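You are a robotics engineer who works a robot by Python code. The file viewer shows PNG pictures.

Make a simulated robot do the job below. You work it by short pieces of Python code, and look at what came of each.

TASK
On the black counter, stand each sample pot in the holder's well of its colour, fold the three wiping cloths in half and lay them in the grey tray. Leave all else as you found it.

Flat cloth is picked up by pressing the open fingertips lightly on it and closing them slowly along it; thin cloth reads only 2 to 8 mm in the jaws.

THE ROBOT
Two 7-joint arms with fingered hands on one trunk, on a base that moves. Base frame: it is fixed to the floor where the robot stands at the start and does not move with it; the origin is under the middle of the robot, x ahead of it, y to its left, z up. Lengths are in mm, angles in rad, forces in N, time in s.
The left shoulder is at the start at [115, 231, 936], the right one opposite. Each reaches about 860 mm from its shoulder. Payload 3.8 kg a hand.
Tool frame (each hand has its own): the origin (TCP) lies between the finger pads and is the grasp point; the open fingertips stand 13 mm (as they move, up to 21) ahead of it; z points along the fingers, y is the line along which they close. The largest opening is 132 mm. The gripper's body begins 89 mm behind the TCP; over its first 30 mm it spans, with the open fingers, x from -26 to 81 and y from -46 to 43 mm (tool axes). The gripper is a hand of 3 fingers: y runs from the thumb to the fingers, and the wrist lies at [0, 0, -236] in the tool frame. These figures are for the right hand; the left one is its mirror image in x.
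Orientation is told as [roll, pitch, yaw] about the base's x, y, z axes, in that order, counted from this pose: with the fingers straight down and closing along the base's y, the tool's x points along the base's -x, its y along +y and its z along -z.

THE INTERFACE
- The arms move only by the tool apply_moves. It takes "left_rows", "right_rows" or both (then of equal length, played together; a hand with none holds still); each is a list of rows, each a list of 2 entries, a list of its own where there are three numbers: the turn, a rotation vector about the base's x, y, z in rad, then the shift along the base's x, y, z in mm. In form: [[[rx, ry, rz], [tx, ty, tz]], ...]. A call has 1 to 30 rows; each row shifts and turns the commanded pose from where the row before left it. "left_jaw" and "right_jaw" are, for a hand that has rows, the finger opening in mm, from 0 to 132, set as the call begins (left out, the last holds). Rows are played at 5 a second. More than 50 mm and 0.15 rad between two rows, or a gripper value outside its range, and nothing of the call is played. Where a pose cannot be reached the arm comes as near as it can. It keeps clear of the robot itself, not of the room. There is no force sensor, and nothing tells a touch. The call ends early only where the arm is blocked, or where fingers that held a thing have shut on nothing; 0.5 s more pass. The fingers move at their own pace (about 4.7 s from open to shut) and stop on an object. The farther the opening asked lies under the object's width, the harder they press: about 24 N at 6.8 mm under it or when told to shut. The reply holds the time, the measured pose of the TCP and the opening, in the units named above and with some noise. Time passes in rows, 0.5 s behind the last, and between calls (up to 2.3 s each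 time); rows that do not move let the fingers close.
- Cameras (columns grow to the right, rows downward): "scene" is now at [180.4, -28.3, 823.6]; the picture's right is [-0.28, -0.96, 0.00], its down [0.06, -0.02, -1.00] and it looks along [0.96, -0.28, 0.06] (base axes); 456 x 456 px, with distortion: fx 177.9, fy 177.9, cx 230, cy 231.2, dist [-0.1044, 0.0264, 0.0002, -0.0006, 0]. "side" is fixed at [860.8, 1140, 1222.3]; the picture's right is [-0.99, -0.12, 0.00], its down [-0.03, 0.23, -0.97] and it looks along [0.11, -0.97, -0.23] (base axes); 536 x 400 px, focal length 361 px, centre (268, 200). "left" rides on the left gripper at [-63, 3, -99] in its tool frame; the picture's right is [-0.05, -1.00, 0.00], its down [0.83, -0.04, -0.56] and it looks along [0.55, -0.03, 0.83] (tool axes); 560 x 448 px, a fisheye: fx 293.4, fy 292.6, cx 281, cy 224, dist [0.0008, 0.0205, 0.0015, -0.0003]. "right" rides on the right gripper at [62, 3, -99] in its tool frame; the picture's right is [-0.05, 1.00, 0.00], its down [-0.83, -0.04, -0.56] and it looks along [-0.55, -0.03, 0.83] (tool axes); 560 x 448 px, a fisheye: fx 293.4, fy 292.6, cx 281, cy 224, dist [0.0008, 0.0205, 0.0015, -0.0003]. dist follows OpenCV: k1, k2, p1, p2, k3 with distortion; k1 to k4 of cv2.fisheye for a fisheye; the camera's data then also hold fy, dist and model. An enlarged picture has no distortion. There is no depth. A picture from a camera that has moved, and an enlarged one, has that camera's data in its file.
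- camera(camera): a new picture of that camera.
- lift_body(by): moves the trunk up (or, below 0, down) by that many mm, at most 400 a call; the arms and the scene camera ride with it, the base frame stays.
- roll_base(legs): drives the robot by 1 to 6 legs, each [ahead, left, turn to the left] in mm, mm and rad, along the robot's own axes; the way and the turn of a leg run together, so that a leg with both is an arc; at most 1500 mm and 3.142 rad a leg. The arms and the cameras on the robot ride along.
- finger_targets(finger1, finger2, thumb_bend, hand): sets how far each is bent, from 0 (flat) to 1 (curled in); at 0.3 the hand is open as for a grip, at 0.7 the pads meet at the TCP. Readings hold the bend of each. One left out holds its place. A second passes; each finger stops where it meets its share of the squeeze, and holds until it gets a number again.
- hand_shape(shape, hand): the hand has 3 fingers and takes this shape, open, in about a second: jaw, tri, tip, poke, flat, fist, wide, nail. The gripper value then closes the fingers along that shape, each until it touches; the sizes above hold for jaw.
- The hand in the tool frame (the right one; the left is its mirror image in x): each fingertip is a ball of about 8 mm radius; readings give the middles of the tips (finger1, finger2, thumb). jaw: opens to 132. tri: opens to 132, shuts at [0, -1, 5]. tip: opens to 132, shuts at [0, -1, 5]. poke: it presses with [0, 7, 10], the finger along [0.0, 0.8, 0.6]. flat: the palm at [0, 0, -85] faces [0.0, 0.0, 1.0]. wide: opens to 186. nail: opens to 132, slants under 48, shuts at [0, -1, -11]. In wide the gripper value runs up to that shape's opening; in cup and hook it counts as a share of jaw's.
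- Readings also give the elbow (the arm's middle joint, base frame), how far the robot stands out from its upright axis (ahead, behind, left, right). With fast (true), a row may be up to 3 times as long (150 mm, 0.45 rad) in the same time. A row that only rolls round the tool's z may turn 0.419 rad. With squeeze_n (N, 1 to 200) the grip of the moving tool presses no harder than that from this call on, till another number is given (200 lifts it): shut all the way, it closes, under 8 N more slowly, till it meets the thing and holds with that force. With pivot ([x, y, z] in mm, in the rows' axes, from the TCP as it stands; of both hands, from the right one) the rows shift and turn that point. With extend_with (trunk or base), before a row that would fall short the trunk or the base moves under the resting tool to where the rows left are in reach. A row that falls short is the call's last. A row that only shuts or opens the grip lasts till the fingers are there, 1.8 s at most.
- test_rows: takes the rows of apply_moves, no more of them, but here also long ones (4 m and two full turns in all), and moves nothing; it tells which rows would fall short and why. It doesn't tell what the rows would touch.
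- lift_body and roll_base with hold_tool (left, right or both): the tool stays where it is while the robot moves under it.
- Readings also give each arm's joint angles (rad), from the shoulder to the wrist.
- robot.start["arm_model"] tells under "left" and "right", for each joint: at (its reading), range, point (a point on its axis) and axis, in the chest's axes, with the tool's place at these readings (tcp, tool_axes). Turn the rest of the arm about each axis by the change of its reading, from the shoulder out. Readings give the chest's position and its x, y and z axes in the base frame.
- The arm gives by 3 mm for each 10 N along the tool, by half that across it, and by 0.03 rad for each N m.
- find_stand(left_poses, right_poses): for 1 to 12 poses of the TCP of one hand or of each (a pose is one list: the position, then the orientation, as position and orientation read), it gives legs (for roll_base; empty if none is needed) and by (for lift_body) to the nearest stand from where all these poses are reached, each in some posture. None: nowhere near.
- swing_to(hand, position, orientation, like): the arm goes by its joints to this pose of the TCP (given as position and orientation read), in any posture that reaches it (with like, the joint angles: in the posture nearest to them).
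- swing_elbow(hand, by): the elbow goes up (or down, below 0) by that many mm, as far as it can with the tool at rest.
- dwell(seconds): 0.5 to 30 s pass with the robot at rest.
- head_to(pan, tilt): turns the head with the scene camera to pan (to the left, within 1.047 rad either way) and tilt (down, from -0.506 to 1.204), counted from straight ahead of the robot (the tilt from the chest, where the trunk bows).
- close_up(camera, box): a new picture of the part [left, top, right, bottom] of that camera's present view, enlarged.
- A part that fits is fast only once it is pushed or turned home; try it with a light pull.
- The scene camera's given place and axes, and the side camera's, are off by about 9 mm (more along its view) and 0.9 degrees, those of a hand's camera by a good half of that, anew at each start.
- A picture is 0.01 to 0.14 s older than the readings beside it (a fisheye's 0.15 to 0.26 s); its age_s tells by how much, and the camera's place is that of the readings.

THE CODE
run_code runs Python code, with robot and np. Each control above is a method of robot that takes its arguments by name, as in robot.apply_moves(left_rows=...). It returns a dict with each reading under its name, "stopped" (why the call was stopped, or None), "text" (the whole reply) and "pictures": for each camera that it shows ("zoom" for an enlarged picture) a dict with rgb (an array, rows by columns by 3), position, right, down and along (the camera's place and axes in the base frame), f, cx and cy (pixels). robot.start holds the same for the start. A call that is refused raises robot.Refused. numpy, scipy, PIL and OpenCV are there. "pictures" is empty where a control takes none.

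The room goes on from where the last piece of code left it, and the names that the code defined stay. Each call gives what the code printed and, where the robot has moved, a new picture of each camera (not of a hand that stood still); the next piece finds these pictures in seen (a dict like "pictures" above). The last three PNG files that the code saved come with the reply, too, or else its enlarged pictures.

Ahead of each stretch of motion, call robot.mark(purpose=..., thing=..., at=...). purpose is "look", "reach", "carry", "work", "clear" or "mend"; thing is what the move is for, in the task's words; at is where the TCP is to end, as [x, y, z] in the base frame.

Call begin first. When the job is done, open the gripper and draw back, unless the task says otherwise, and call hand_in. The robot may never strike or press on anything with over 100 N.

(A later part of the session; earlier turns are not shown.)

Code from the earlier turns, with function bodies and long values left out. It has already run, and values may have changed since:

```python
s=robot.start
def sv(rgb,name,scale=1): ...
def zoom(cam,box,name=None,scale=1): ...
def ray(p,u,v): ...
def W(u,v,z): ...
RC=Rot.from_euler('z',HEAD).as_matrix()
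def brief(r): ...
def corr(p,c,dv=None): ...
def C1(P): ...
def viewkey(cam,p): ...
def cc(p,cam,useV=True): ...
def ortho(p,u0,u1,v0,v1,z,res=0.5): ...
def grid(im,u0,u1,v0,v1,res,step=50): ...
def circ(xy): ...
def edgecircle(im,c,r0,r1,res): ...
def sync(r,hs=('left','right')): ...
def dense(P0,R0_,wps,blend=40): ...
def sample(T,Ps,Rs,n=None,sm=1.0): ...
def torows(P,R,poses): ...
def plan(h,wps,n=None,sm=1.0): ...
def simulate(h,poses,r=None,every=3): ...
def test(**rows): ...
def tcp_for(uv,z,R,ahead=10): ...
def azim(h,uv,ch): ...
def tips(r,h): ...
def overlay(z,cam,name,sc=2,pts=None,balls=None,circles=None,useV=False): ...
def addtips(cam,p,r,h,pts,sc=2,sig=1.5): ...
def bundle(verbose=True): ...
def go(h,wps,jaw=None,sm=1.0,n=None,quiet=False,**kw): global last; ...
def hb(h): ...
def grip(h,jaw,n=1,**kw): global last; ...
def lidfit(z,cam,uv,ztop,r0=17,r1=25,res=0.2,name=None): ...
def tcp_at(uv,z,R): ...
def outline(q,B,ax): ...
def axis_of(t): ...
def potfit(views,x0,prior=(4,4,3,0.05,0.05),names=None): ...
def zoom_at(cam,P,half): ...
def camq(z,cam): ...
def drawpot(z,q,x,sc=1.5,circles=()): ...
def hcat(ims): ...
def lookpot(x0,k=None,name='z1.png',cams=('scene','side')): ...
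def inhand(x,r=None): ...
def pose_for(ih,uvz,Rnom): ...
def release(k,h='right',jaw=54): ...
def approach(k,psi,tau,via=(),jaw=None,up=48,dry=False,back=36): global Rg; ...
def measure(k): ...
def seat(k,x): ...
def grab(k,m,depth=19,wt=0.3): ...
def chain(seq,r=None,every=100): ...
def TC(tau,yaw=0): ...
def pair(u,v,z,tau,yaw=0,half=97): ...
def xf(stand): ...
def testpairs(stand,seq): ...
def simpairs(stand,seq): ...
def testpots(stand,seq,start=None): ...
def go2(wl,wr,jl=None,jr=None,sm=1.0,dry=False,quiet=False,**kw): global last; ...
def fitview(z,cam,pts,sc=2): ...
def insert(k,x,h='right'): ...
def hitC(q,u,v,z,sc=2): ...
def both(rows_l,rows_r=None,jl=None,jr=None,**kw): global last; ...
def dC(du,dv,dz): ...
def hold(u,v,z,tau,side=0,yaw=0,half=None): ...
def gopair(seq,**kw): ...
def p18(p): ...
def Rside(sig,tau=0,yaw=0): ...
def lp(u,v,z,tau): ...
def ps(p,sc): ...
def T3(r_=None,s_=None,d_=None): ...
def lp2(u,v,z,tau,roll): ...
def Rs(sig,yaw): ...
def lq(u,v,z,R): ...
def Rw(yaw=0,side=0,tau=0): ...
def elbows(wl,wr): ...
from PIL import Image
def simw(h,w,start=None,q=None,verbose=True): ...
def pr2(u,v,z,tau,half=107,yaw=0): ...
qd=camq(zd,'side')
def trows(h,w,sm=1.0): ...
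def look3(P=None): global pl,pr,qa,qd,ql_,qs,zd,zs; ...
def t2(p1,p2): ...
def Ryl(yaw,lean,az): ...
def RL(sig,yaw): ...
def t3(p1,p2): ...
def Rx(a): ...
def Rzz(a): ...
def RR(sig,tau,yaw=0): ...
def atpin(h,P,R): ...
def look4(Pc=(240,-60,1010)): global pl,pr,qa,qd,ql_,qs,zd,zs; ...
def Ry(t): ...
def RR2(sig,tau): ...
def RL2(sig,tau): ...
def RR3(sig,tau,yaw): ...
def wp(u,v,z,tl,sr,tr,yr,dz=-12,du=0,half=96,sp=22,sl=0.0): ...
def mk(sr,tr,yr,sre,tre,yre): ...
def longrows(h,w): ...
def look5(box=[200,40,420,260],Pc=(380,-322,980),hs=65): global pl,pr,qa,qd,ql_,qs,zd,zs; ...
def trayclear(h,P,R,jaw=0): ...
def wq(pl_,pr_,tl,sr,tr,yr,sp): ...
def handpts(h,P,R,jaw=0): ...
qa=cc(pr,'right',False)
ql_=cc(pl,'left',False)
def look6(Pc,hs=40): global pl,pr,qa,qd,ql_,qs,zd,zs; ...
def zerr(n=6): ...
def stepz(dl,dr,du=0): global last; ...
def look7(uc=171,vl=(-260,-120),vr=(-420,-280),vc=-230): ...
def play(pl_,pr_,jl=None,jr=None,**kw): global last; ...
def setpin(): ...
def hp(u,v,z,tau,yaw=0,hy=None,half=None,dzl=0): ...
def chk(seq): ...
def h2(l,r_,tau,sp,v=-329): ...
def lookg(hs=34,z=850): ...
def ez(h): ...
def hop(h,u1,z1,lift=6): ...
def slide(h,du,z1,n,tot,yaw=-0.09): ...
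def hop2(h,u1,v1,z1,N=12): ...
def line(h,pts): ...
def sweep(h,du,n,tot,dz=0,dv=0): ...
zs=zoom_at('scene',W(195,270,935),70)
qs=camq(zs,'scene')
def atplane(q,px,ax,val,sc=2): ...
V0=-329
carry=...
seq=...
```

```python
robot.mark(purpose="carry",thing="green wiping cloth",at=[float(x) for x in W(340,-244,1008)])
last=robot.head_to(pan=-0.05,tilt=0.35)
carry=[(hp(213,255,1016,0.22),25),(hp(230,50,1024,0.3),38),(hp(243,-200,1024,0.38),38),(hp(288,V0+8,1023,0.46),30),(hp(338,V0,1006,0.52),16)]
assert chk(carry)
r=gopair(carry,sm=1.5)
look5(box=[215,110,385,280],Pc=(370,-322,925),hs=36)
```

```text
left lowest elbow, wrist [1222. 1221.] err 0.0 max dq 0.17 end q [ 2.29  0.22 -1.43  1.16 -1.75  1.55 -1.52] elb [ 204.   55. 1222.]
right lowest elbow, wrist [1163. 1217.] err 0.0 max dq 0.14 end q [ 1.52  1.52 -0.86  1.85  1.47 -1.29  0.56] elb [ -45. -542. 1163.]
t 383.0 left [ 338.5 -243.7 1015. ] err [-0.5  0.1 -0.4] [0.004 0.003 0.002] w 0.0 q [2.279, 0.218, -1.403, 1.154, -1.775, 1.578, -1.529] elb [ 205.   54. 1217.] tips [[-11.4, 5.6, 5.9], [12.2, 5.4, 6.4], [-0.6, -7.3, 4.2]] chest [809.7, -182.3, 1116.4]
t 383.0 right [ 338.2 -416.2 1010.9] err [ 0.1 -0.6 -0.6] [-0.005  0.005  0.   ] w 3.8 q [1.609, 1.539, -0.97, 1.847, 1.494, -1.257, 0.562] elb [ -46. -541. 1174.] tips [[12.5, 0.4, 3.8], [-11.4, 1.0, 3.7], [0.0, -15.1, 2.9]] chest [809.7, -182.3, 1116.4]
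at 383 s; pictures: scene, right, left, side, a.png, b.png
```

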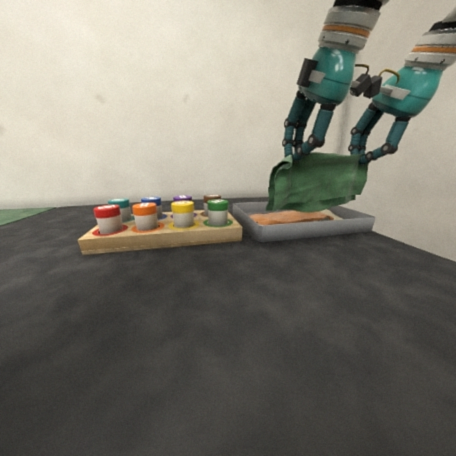

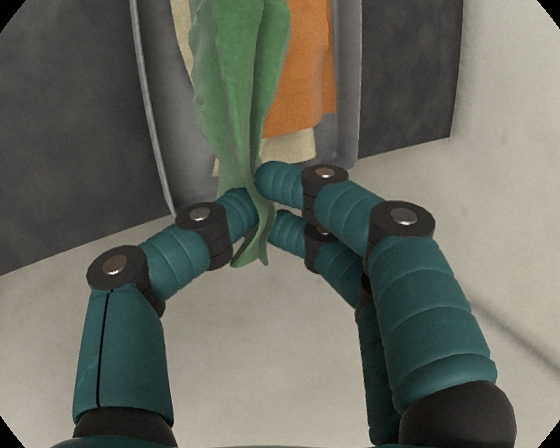

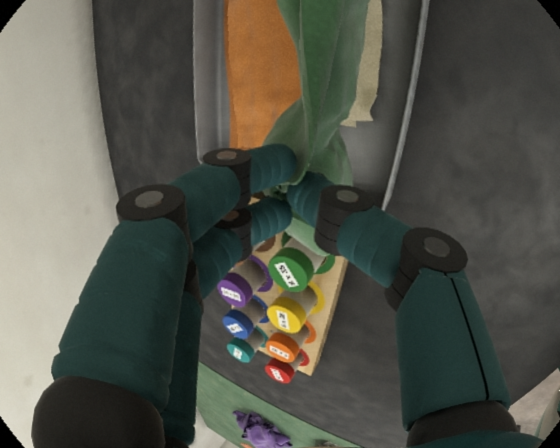

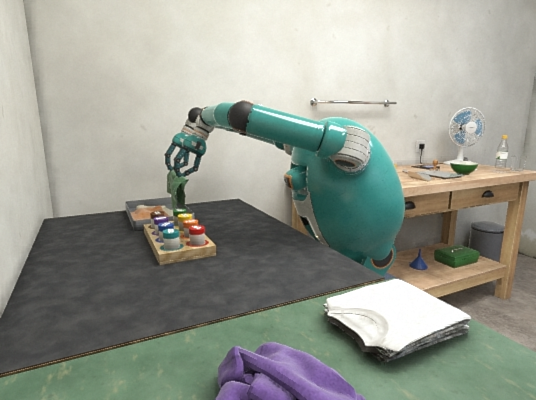

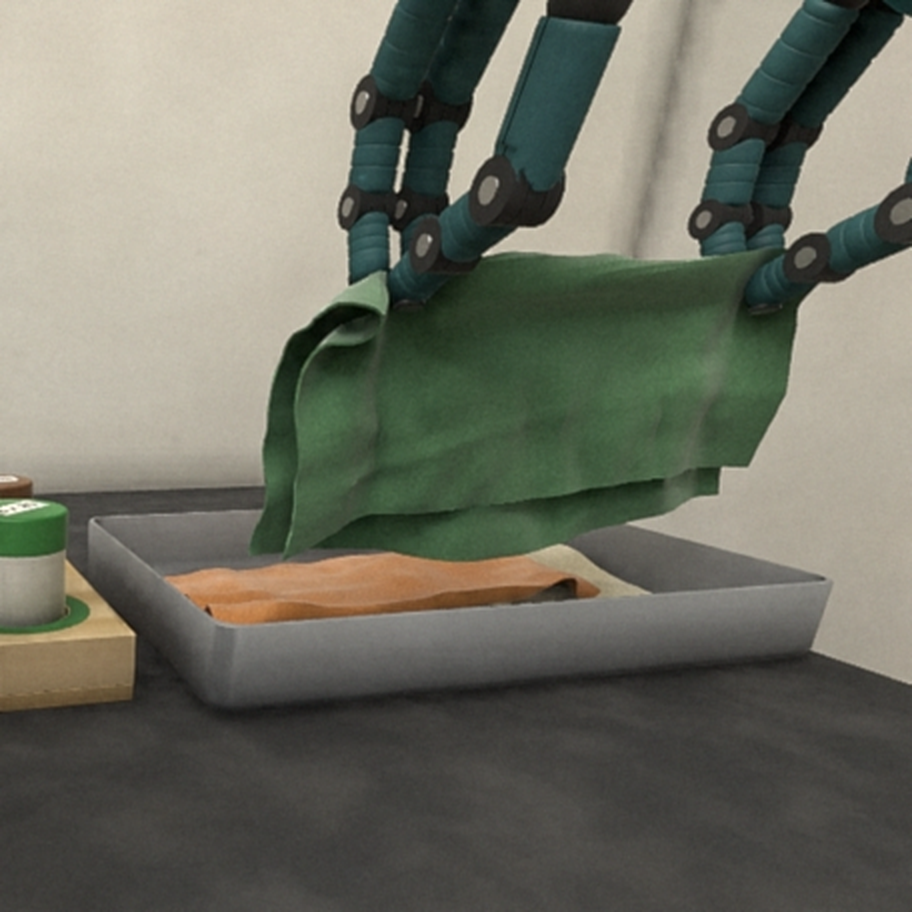

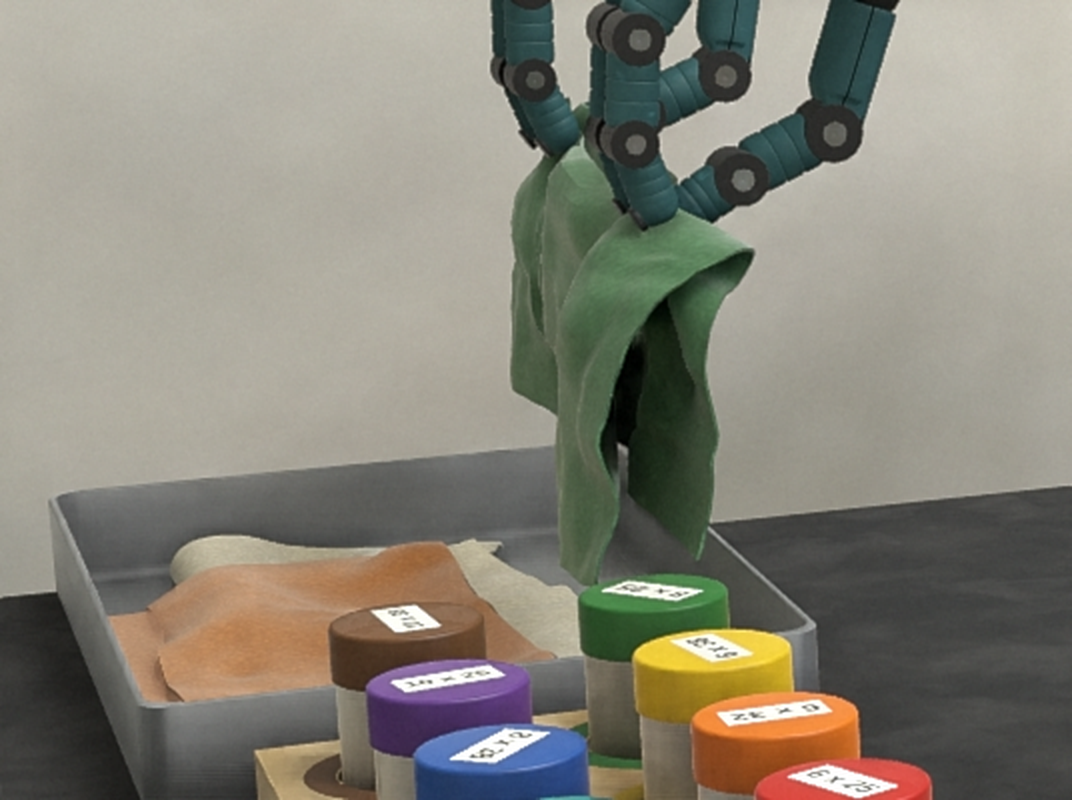

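```python
print('near-left',T3(None,(288,557),(698,558)))
print('far-left',T3(None,(254,553),(593,583)))
print('far-right',T3(None,(718,494),(513,392)))
print('crest-left',T3(None,(383,315),(753,252)))
print('left tip f2',T3(None,(372,275),(660,212)), [np.round(C1(t),1) for t in tips(last,'left')])
print('tray near-left rim',T3(None,(222,627),(812,625)),'far-left rim',T3(None,(92,518),(143,708)),'near-right rim',T3(None,(830,578),(625,447)))
for u in (335,345,355,365): print(u,'near-right',atplane(qs,(750,466),0,u),'near mid',atplane(qs,(520,500),0,u),atplane(qs,(380,515),0,u),'far mid',atplane(qs,(470,560),0,u))
o=grid(ortho(ql_,300,540,-340,-150,852,0.4),300,540,-340,-150,0.4);o2=grid(ortho(qa,300,540,-500,-320,852,0.4),300,540,-500,-320,0.4)
Image.fromarray(np.hstack([o,o2])).save('/tmp/a.png')
```

```text
near-left (array([ 345. , -211.5,  894.1]), [0.7, 0.7])
far-left (array([ 379.1, -212.5,  888.3]), [0.3, 0.3])
far-right (array([ 358.6, -453.6,  908.2]), [2.8, 2.8])
crest-left (array([ 318.3, -225.5,  991.4]), [0.1, 0.1])
left tip f2 (array([ 345.7, -235.8, 1005.7]), [0.6, 0.6]) [array([ 346.4, -255.1, 1012.6]), array([ 346.4, -231.5, 1012.2]), array([ 334.3, -244.3, 1007.7])]
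tray near-left rim (array([ 317.9, -171.2,  876.2]), [1.0, 1.0]) far-left rim (array([ 523.2, -173.3,  875.5]), [0.7, 0.7]) near-right rim (array([ 312.7, -479.2,  876.4]), [2.0, 2.0])
335 near-right [ 335.  -439.5  928.8] near mid [ 335.  -315.5  917.4] [ 335.  -246.9  913.6] far mid [ 335.  -295.3  891.5]
345 near-right [ 345.  -452.3  927. ] near mid [ 345.  -324.4  915.2] [ 345.  -253.6  911.2] far mid [ 345.  -303.6  888.5]
355 near-right [ 355.  -465.1  925.1] near mid [ 355.  -333.3  913. ] [ 355.  -260.4  908.9] far mid [ 355.  -311.8  885.5]
365 near-right [ 365.  -477.9  923.3] near mid [ 365.  -342.2  910.8] [ 365.  -267.1  906.6] far mid [ 365.  -320.1  882.4]
at 383 s; pictures: a.png
```

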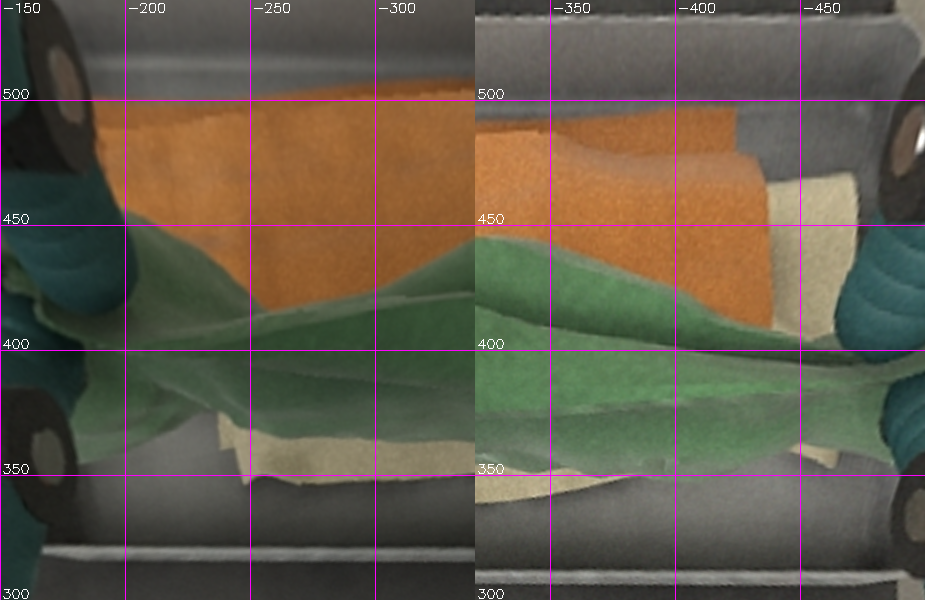

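```python
V0=-326
def h3(l,r_,tau,sp,yl=0,yr=0,v=None):
    v=V0 if v is None else v
    return ({'left':hp(l[0],v,l[1],tau,0,yl)['left'],'right':hp(r_[0],v,r_[1],tau,0,yr)['right']},sp)
lay1=[h3((334,979),(334,967),0.5,12,-0.15),h3((352,967),(352,954),0.5,10,-0.22),h3((375,957),(374,943),0.5,10,-0.3),h3((402,942),(398,929),0.5,10,-0.35)]
lay2=[h3((428,923),(420,913),0.5,10,-0.35),h3((448,905),(437,899),0.5,9,-0.35),h3((460,894),(446,891),0.5,8,-0.35)]
print(chk(lay1+lay2+[h3((485,900),(470,897),0.56,8,-0.35)]))
for a_,_ in lay1+lay2: print([trayclear(h,*a_[h],0) for h in ('left','right')])
robot.mark(purpose="carry",thing="green wiping cloth",at=[float(x) for x in lay1[-1][0]['left'][0]])
assert chk(lay1)
r=gopair(lay1,sm=1.2)
look5(box=[215,130,385,300],Pc=(400,-322,900),hs=30)
```

```text
left lowest elbow, wrist [1133. 1110.] err 0.0 max dq 0.05 end q [ 2.03  0.2  -1.46  0.76 -1.87  1.11 -2.2 ] elb [ 225.   65. 1133.]
right lowest elbow, wrist [1105. 1103.] err 0.0 max dq 0.04 end q [ 1.57  1.13 -1.08  1.34  1.31 -1.05  0.42] elb [  55. -489. 1105.]
True
[(np.float64(88.7), [330.0, -240.0, 977.0]), (np.float64(76.5), [332.0, -413.0, 964.0])]
[(np.float64(81.3), [348.0, -240.0, 965.0]), (np.float64(69.4), [350.0, -413.0, 951.0])]
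[(np.float64(79.9), [344.0, -231.0, 967.0]), (np.float64(66.0), [344.0, -413.0, 952.0])]
[(np.float64(78.2), [412.0, -231.0, 946.0]), (np.float64(64.1), [406.0, -425.0, 932.0])]
[(np.float64(64.9), [438.0, -231.0, 927.0]), (np.float64(53.8), [428.0, -425.0, 916.0])]
[(np.float64(54.4), [418.0, -229.0, 915.0]), (np.float64(46.9), [445.0, -425.0, 902.0])]
[(np.float64(42.1), [470.0, -231.0, 898.0]), (np.float64(44.3), [454.0, -425.0, 894.0])]
left lowest elbow, wrist [1173. 1159.] err 0.0 max dq 0.05 end q [ 2.12  0.32 -1.43  1.14 -1.84  1.3  -1.95] elb [ 235.   91. 1173.]
right lowest elbow, wrist [1133. 1142.] err 0.0 max dq 0.04 end q [ 1.56  1.33 -1.05  1.63  1.37 -1.16  0.52] elb [   7. -522. 1133.]
t 386.7 left [ 403.1 -240.3  951.7] err [-0.2 -0.4  0.2] [ 0.005  0.002 -0.001] w 0.0 q [2.117, 0.311, -1.435, 1.134, -1.834, 1.3, -1.96] elb [ 234.   90. 1173.] tips [[-11.9, 6.5, 6.9], [11.9, 5.8, 6.2], [-0.6, -7.3, 4.2]] chest [809.6, -182.3, 1116.4]
t 386.7 right [ 397.8 -413.   934.5] err [-0.4 -0.4  0.1] [ 0.    -0.001  0.   ] w 3.8 q [1.539, 1.33, -1.026, 1.634, 1.363, -1.164, 0.518] elb [   6. -523. 1130.] tips [[12.5, 0.4, 3.8], [-11.4, 1.0, 3.7], [0.0, -15.1, 2.9]] chest [809.6, -182.3, 1116.4]
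at 387 s; pictures: scene, right, left, side, a.png, b.png
```

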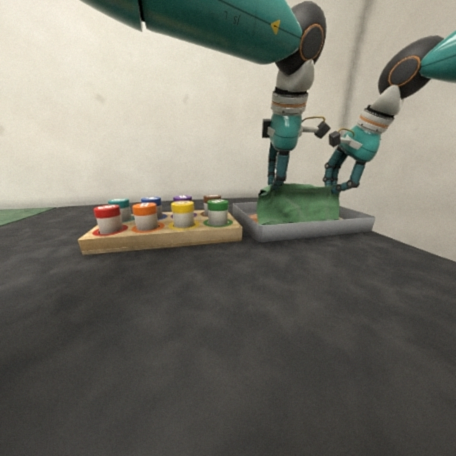

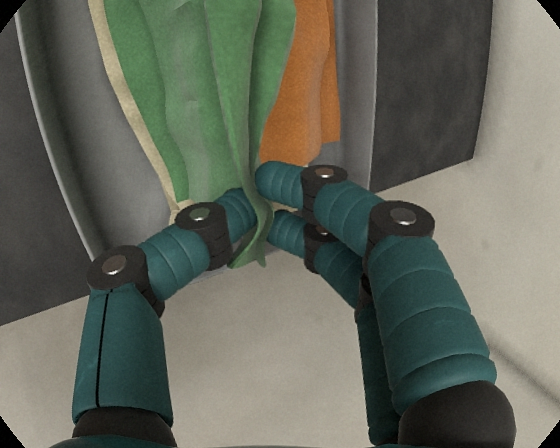

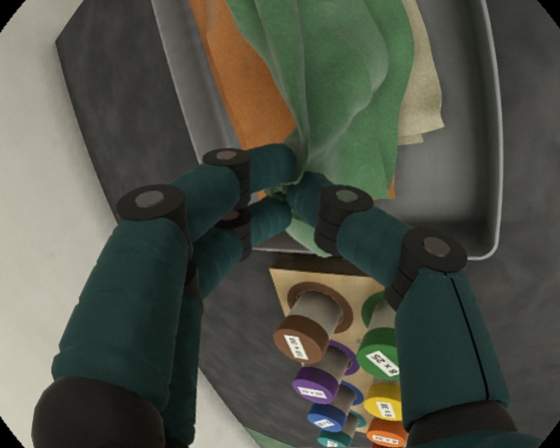

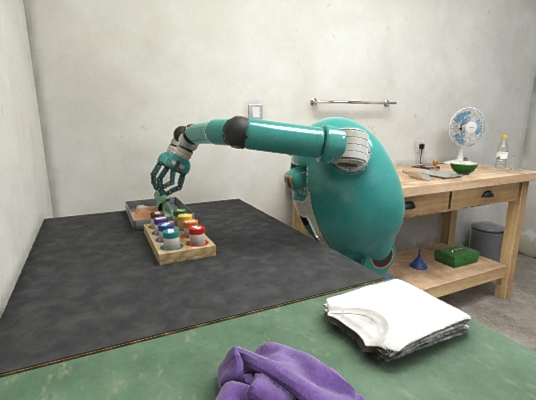

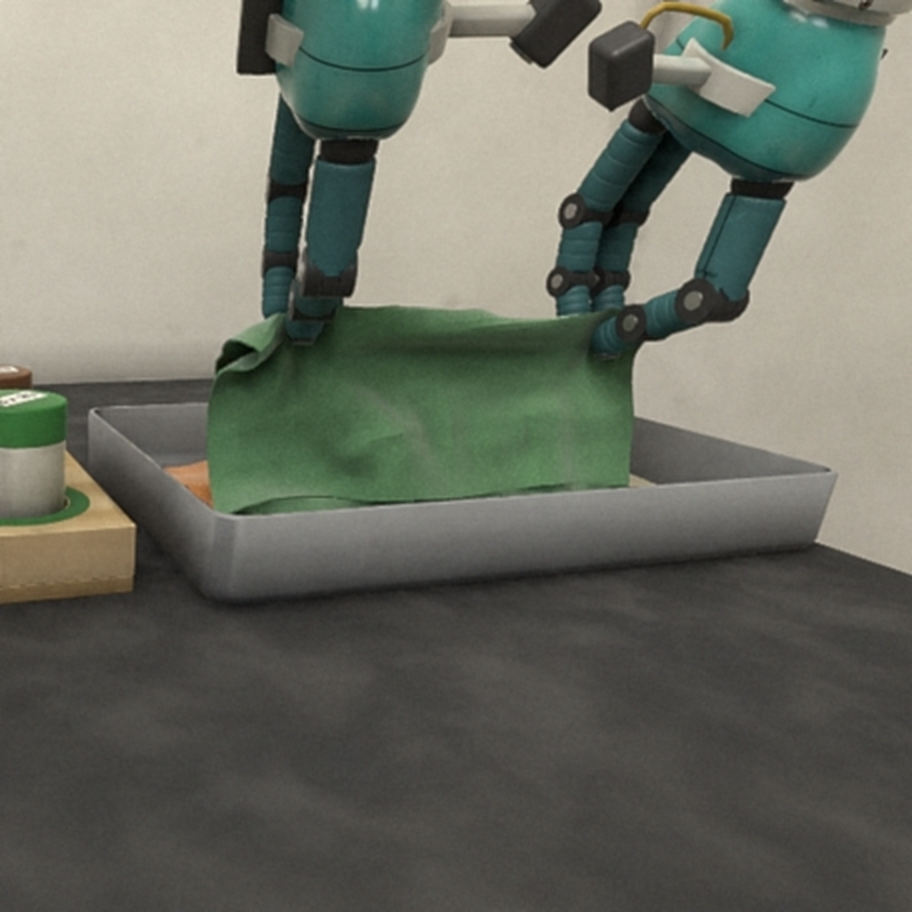

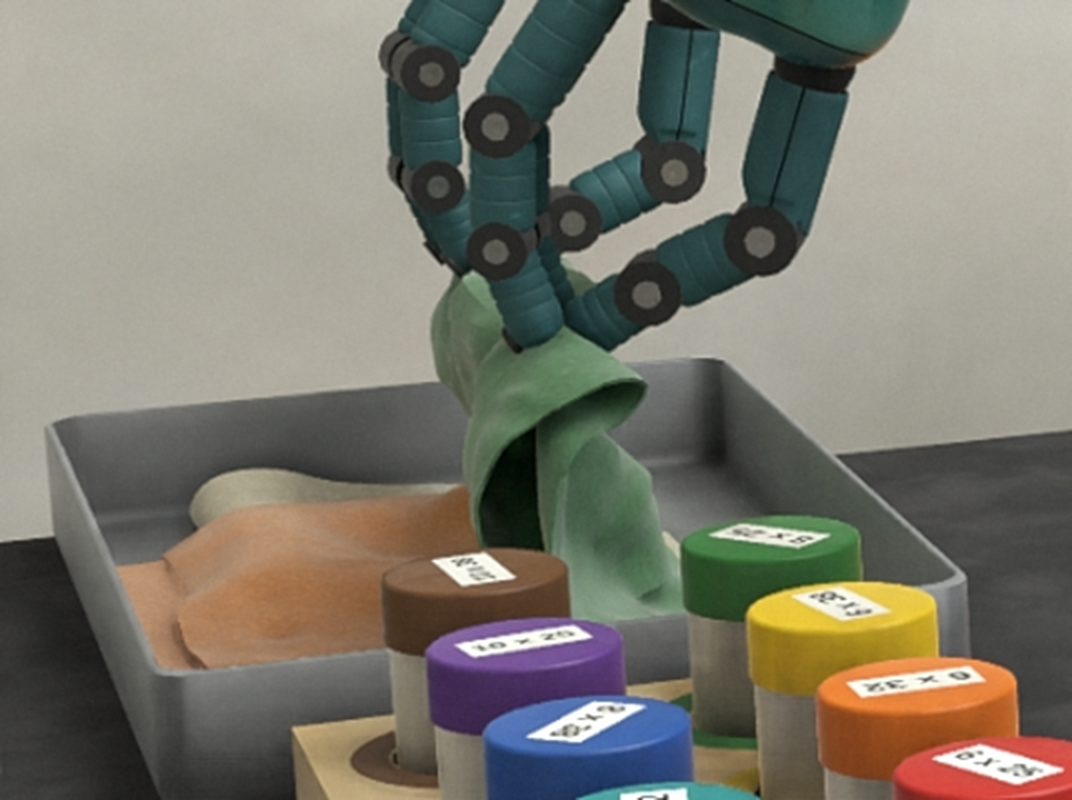

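```python
def trayortho(z=855,name='/tmp/a.png'):
    o=grid(ortho(ql_,300,540,-340,-150,z,0.35),300,540,-340,-150,0.35);o2=grid(ortho(qa,300,540,-500,-310,z,0.35),300,540,-500,-310,0.35)
    Image.fromarray(np.hstack([o,o2])).save(name)
trayortho()
zl=zoom('left',[230,0,470,260]);sv(zl['rgb'],'/tmp/b.png',1.8)
```

```text
at 387 s; pictures: a.png, b.png
```

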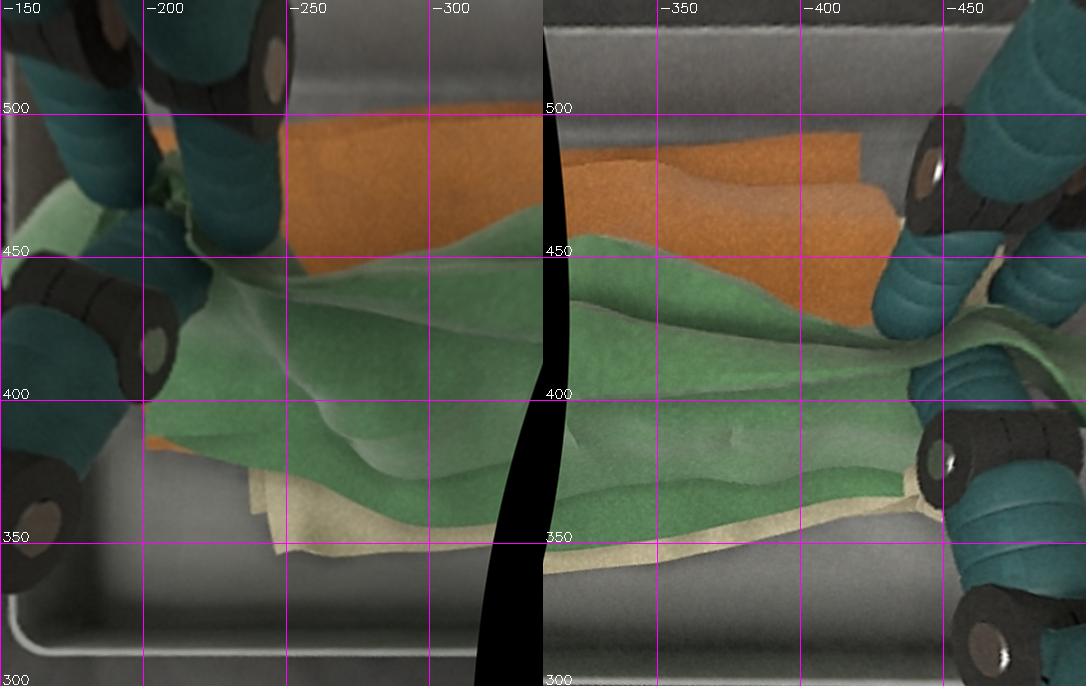

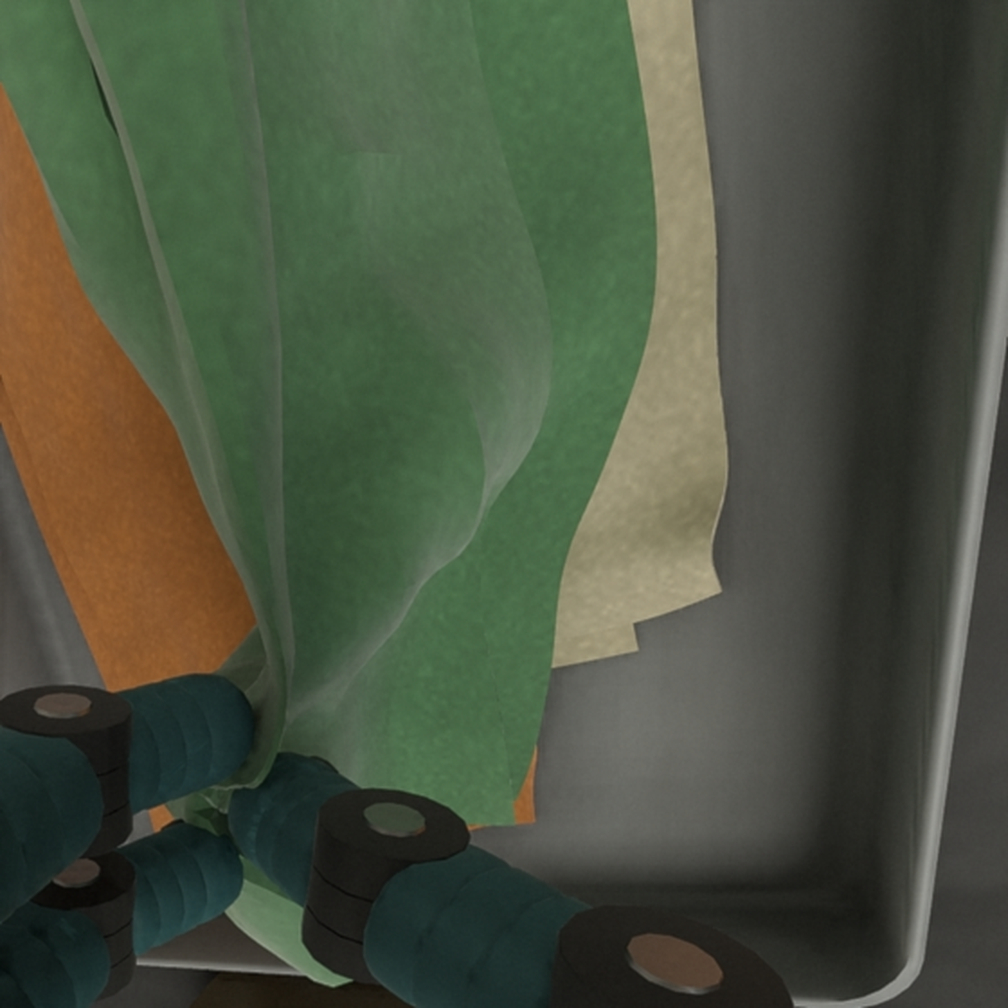

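```python
print('crest-left',T3(None,(221,357),(646,386)),'thumb',T3(None,(300,328),(585,325)),[np.round(C1(t),1) for t in tips(last,'left')])
for yl in (-0.6,-0.8,-1.0):
  for tau in (0.35,0.45):
    lay2=[h3((432,925),(420,913),0.48,10,(yl-0.35)/2),h3((456,907),(437,899),tau,9,yl),h3((472,895),(447,891),tau,8,yl),h3((492,900),(468,896),tau+0.05,8,yl)]
    print(yl,tau,end=' ');q,_,lo,E=simw('left',[(*a_['left'],s_) for a_,s_ in lay2]);print([trayclear('left',*a_['left'],24)[0] for a_,_ in lay2])
print(np.round(s['arm_model']['left']['range'],2))
```

```text
crest-left (array([ 392.8, -198.9,  929. ]), [2.7, 2.7]) thumb (array([ 400.5, -241.5,  939.2]), [1.6, 1.6]) [array([ 407.5, -254.5,  948.7]), array([ 414.8, -231.9,  949.1]), array([ 398.7, -239.3,  944.5])]
-0.6 0.35 left lowest elbow, wrist [1128. 1126.] err 3.8 max dq 0.16 end q [ 2.08  0.   -1.57  0.19 -1.36  1.13 -2.91] elb [ 188.   12. 1128.]
[np.float64(58.2), np.float64(43.6), np.float64(23.6), np.float64(19.1)]
-0.6 0.45 left lowest elbow, wrist [1128. 1117.] err 0.0 max dq 0.09 end q [ 2.    0.2  -1.38  0.64 -1.74  1.08 -2.62] elb [ 227.   69. 1128.]
[np.float64(58.2), np.float64(43.5), np.float64(25.3), np.float64(20.9)]
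-0.8 0.35 left lowest elbow, wrist [1130. 1125.] err 8.2 max dq 0.17 end q [ 2.02  0.15 -1.37  0.47 -1.57  1.12 -2.98] elb [ 218.   53. 1130.]
[np.float64(55.7), np.float64(42.0), np.float64(23.9), np.float64(19.1)]
-0.8 0.45 left lowest elbow, wrist [1124. 1117.] err 0.0 max dq 0.13 end q [ 1.98  0.24 -1.33  0.64 -1.67  1.06 -2.89] elb [ 233.   80. 1124.]
[np.float64(55.7), np.float64(38.6), np.float64(25.5), np.float64(20.9)]
-1.0 0.35 left lowest elbow, wrist [1134. 1120.] err 26.5 max dq 0.22 end q [ 2.    0.29 -1.42  0.74 -1.57  1.05 -2.98] elb [ 239.   93. 1135.]
[np.float64(53.5), np.float64(38.5), np.float64(24.8), np.float64(19.3)]
-1.0 0.45 left lowest elbow, wrist [1132. 1112.] err 16.0 max dq 0.18 end q [ 1.98  0.34 -1.43  0.81 -1.57  0.96 -2.98] elb [ 246.  108. 1132.]
[np.float64(53.5), np.float64(34.9), np.float64(25.9), np.float64(21.1)]
[[-1.15  2.97]
 [-0.4   2.57]
 [-2.57  2.57]
 [ 0.03  2.51]
 [-2.86  2.86]
 [-2.01  2.01]
 [-3.    3.  ]]
at 387 s; pictures: none, as the robot has not moved
```

```python
lay2=[h3((430,926),(420,914),0.48,10,-0.48),h3((453,909),(436,900),0.46,9,-0.6),h3((470,896),(447,891),0.45,7,-0.62)]
assert chk(lay2)
robot.mark(purpose="carry",thing="green wiping cloth",at=[float(x) for x in lay2[-1][0]['left'][0]])
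r=gopair(lay2,sm=1.2)
look5(box=[225,150,365,290],Pc=(430,-322,880),hs=26)
trayortho(860,'/tmp/c.png')
```

```text
left lowest elbow, wrist [1130. 1118.] err 0.0 max dq 0.08 end q [ 2.    0.22 -1.38  0.72 -1.72  1.13 -2.59] elb [ 230.   74. 1130.]
right lowest elbow, wrist [1106. 1109.] err 0.0 max dq 0.04 end q [ 1.57  1.13 -1.07  1.34  1.36 -1.16  0.39] elb [  56. -489. 1106.]
t 389.4 left [ 471.7 -239.1  905.1] err [-0.2  0.3 -0.5] [-0.005 -0.004  0.006] w 0.0 q [2.002, 0.23, -1.386, 0.74, -1.728, 1.124, -2.574] elb [ 231.   76. 1131.] tips [[-11.9, 6.5, 6.9], [11.9, 5.8, 6.2], [-0.6, -7.3, 4.2]] chest [809.6, -182.4, 1116.7]
t 389.4 right [ 447.2 -412.6  896.5] err [-0.4  0.   0.4] [0.004 0.003 0.   ] w 3.8 q [1.583, 1.136, -1.087, 1.335, 1.368, -1.159, 0.391] elb [  56. -490. 1109.] tips [[12.5, 0.4, 3.8], [-11.4, 1.0, 3.7], [0.0, -15.1, 2.9]] chest [809.6, -182.4, 1116.7]
at 389 s; pictures: scene, right, left, side, a.png, b.png, c.png
```

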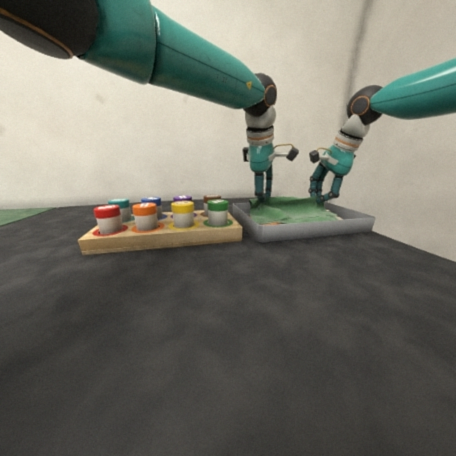

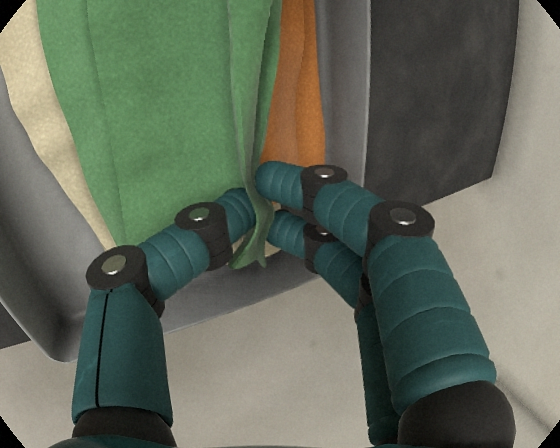

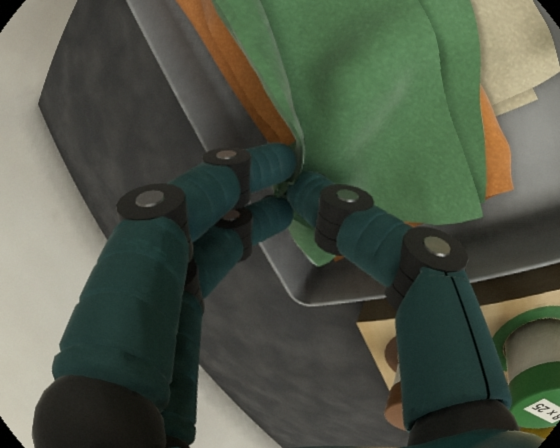

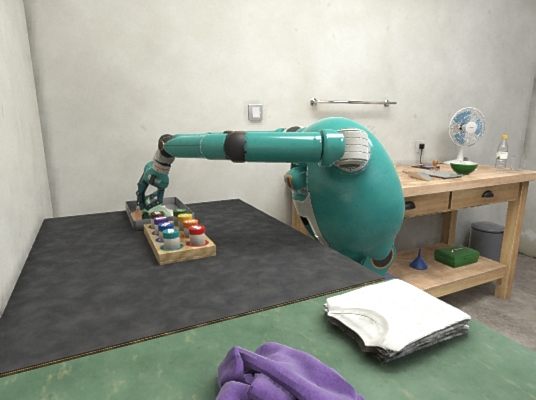

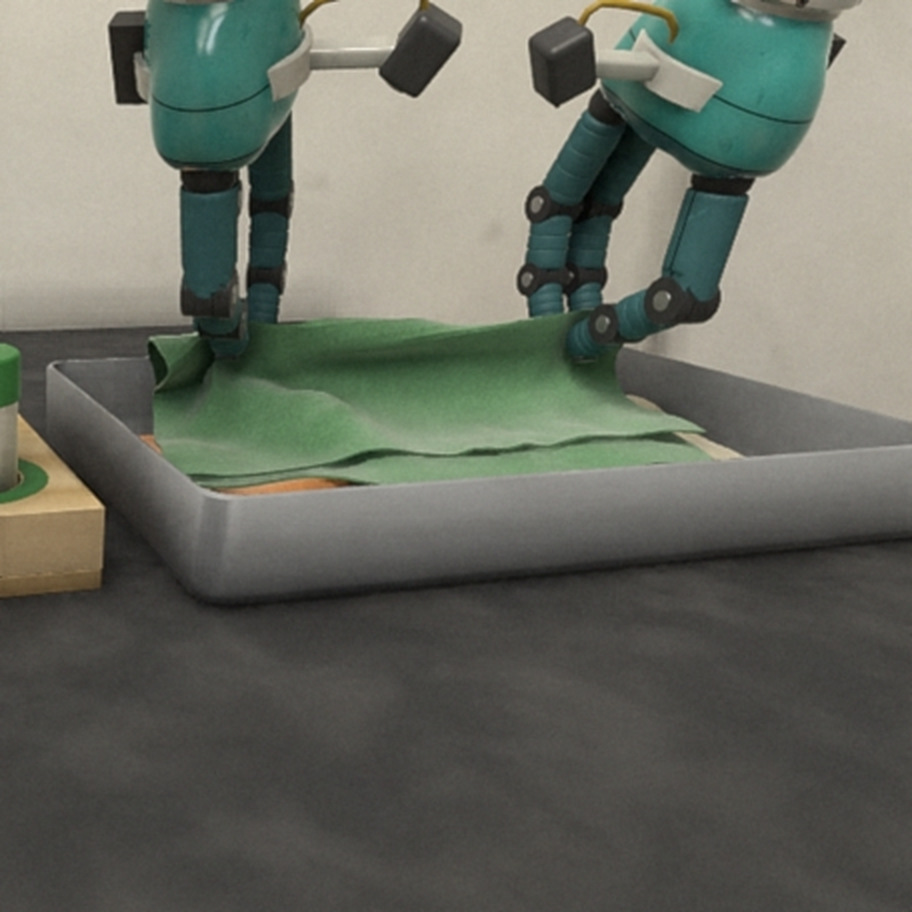

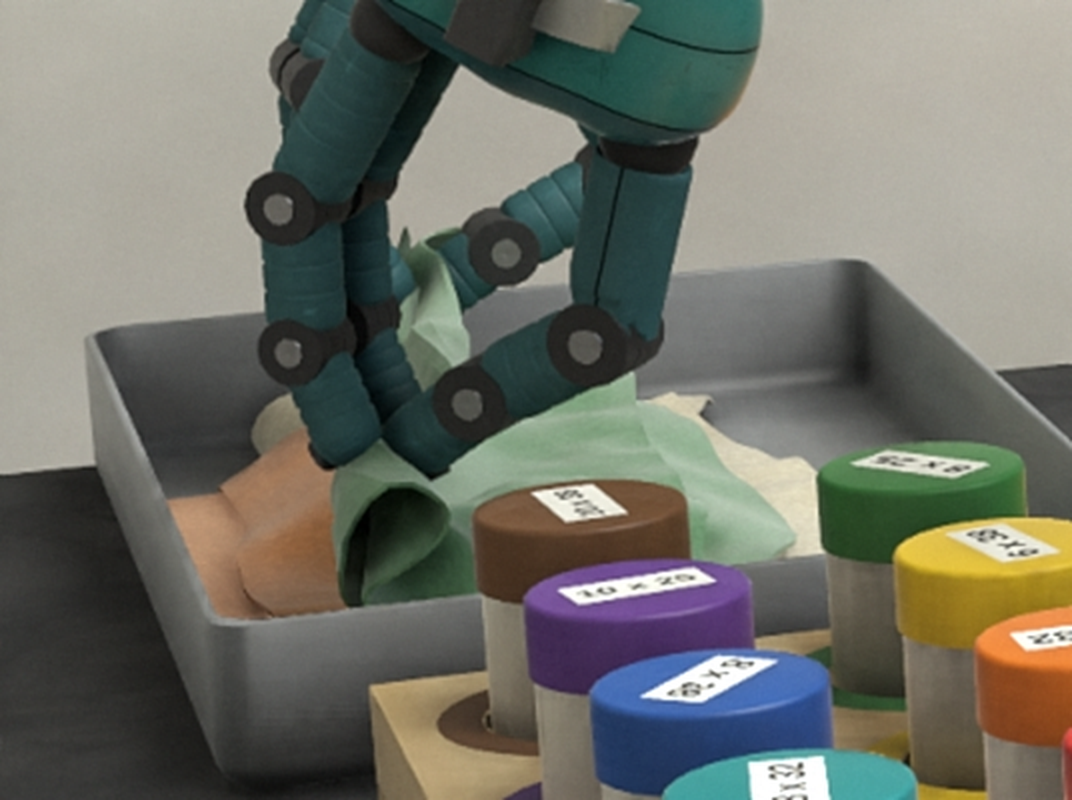

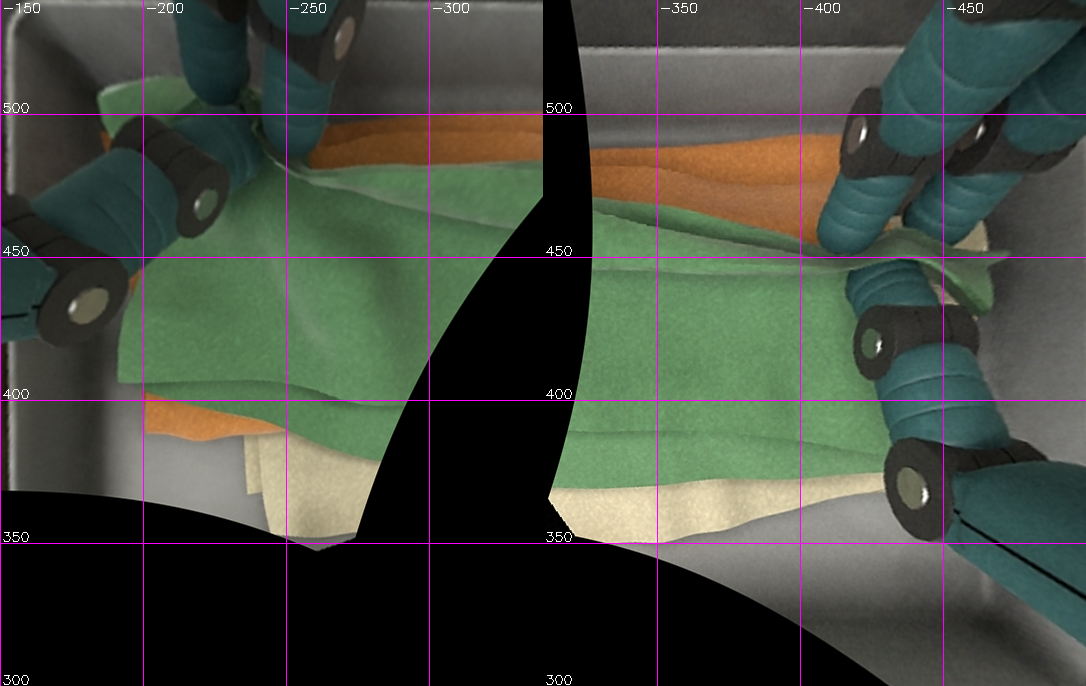

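```python
lay3=[h3((463,887),(450,883),0.43,5,-0.62)]
assert chk(lay3)
# release poses: thumb stays, fingers go far and up
rel={}
for h in ('left','right'):
    P,R=lay3[-1][0][h];y=R[:,1];off=(15+8.5+(-7.3 if h=='left' else -15.1))
    rel[h]=[(P+y*off*a+np.array([0,0,2*a]),R) for a in (0.25,0.5,0.75,1)]
    print(h,np.round(y@RC,2),[trayclear(h,*p_,30) for p_ in rel[h]])
robot.mark(purpose="carry",thing="green wiping cloth",at=[float(x) for x in lay3[-1][0]['left'][0]])
r=gopair(lay3,sm=1.0)
robot.mark(purpose="clear",thing="green wiping cloth",at=[float(x) for x in rel['left'][-1][0]])
play(rel['left'],rel['right'],jl=30,jr=30,squeeze_n=25)
look5(box=[225,150,365,290],Pc=(430,-322,880),hs=26)
trayortho(862,'/tmp/c.png')
```

```text
left lowest elbow, wrist [1127. 1112.] err 0.0 max dq 0.02 end q [ 2.    0.22 -1.39  0.73 -1.72  1.14 -2.58] elb [ 230.   73. 1127.]
right lowest elbow, wrist [1105. 1103.] err 0.0 max dq 0.02 end q [ 1.58  1.11 -1.1   1.29  1.37 -1.16  0.37] elb [  62. -484. 1105.]
left [ 0.74 -0.53  0.42] [(np.float64(25.1), [489.0, -244.0, 899.0]), (np.float64(24.0), [492.0, -247.0, 901.0]), (np.float64(23.2), [495.0, -249.0, 903.0]), (np.float64(22.9), [498.0, -251.0, 905.0])]
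right [0.91 0.   0.42] [(np.float64(36.6), [474.0, -401.0, 893.0]), (np.float64(35.2), [476.0, -401.0, 894.0]), (np.float64(33.9), [478.0, -425.0, 895.0]), (np.float64(32.6), [480.0, -401.0, 897.0])]
t 390.6 left [ 464.5 -239.7  896.8] err [-0.5 -0.2  0.1] [0.004 0.001 0.002] w 0.0 q [1.997, 0.215, -1.388, 0.728, -1.719, 1.141, -2.581] elb [ 229.   72. 1127.] tips [[-11.9, 6.5, 6.9], [11.9, 5.8, 6.2], [-0.6, -7.3, 4.2]] chest [809.6, -182.4, 1116.7]
t 390.6 right [ 450.6 -412.9  888.3] err [-0.  -0.4  0.3] [ 0.     0.002 -0.002] w 3.8 q [1.585, 1.108, -1.094, 1.293, 1.37, -1.168, 0.372] elb [  62. -484. 1105.] tips [[12.5, 0.4, 3.8], [-11.4, 1.0, 3.7], [0.0, -15.1, 2.9]] chest [809.6, -182.4, 1116.7]
t 391.8 left [ 475.9 -247.4  905.2] err [-1.   0.6 -0.2] [0.004 0.002 0.001] w 30.8 q [2.023, 0.12, -1.36, 0.513, -1.681, 1.148, -2.714] elb [ 212.   45. 1128.] tips [[-12.1, 22.9, 5.3], [11.9, 21.9, 5.2], [0.1, -24.1, 3.7]] chest [809.6, -182.4, 1116.7]
t 391.8 right [ 457.9 -412.8  892.9] err [-0.4 -0.2 -0.6] [ 0.     0.002 -0.002] w 29.6 q [1.602, 1.087, -1.091, 1.25, 1.374, -1.178, 0.349] elb [  68. -478. 1106.] tips [[11.8, 22.9, 6.0], [-11.5, 22.9, 4.9], [0.1, -23.7, 4.0]] chest [809.6, -182.4, 1116.7]
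at 392 s; pictures: scene, right, left, side, a.png, b.png, c.png
```

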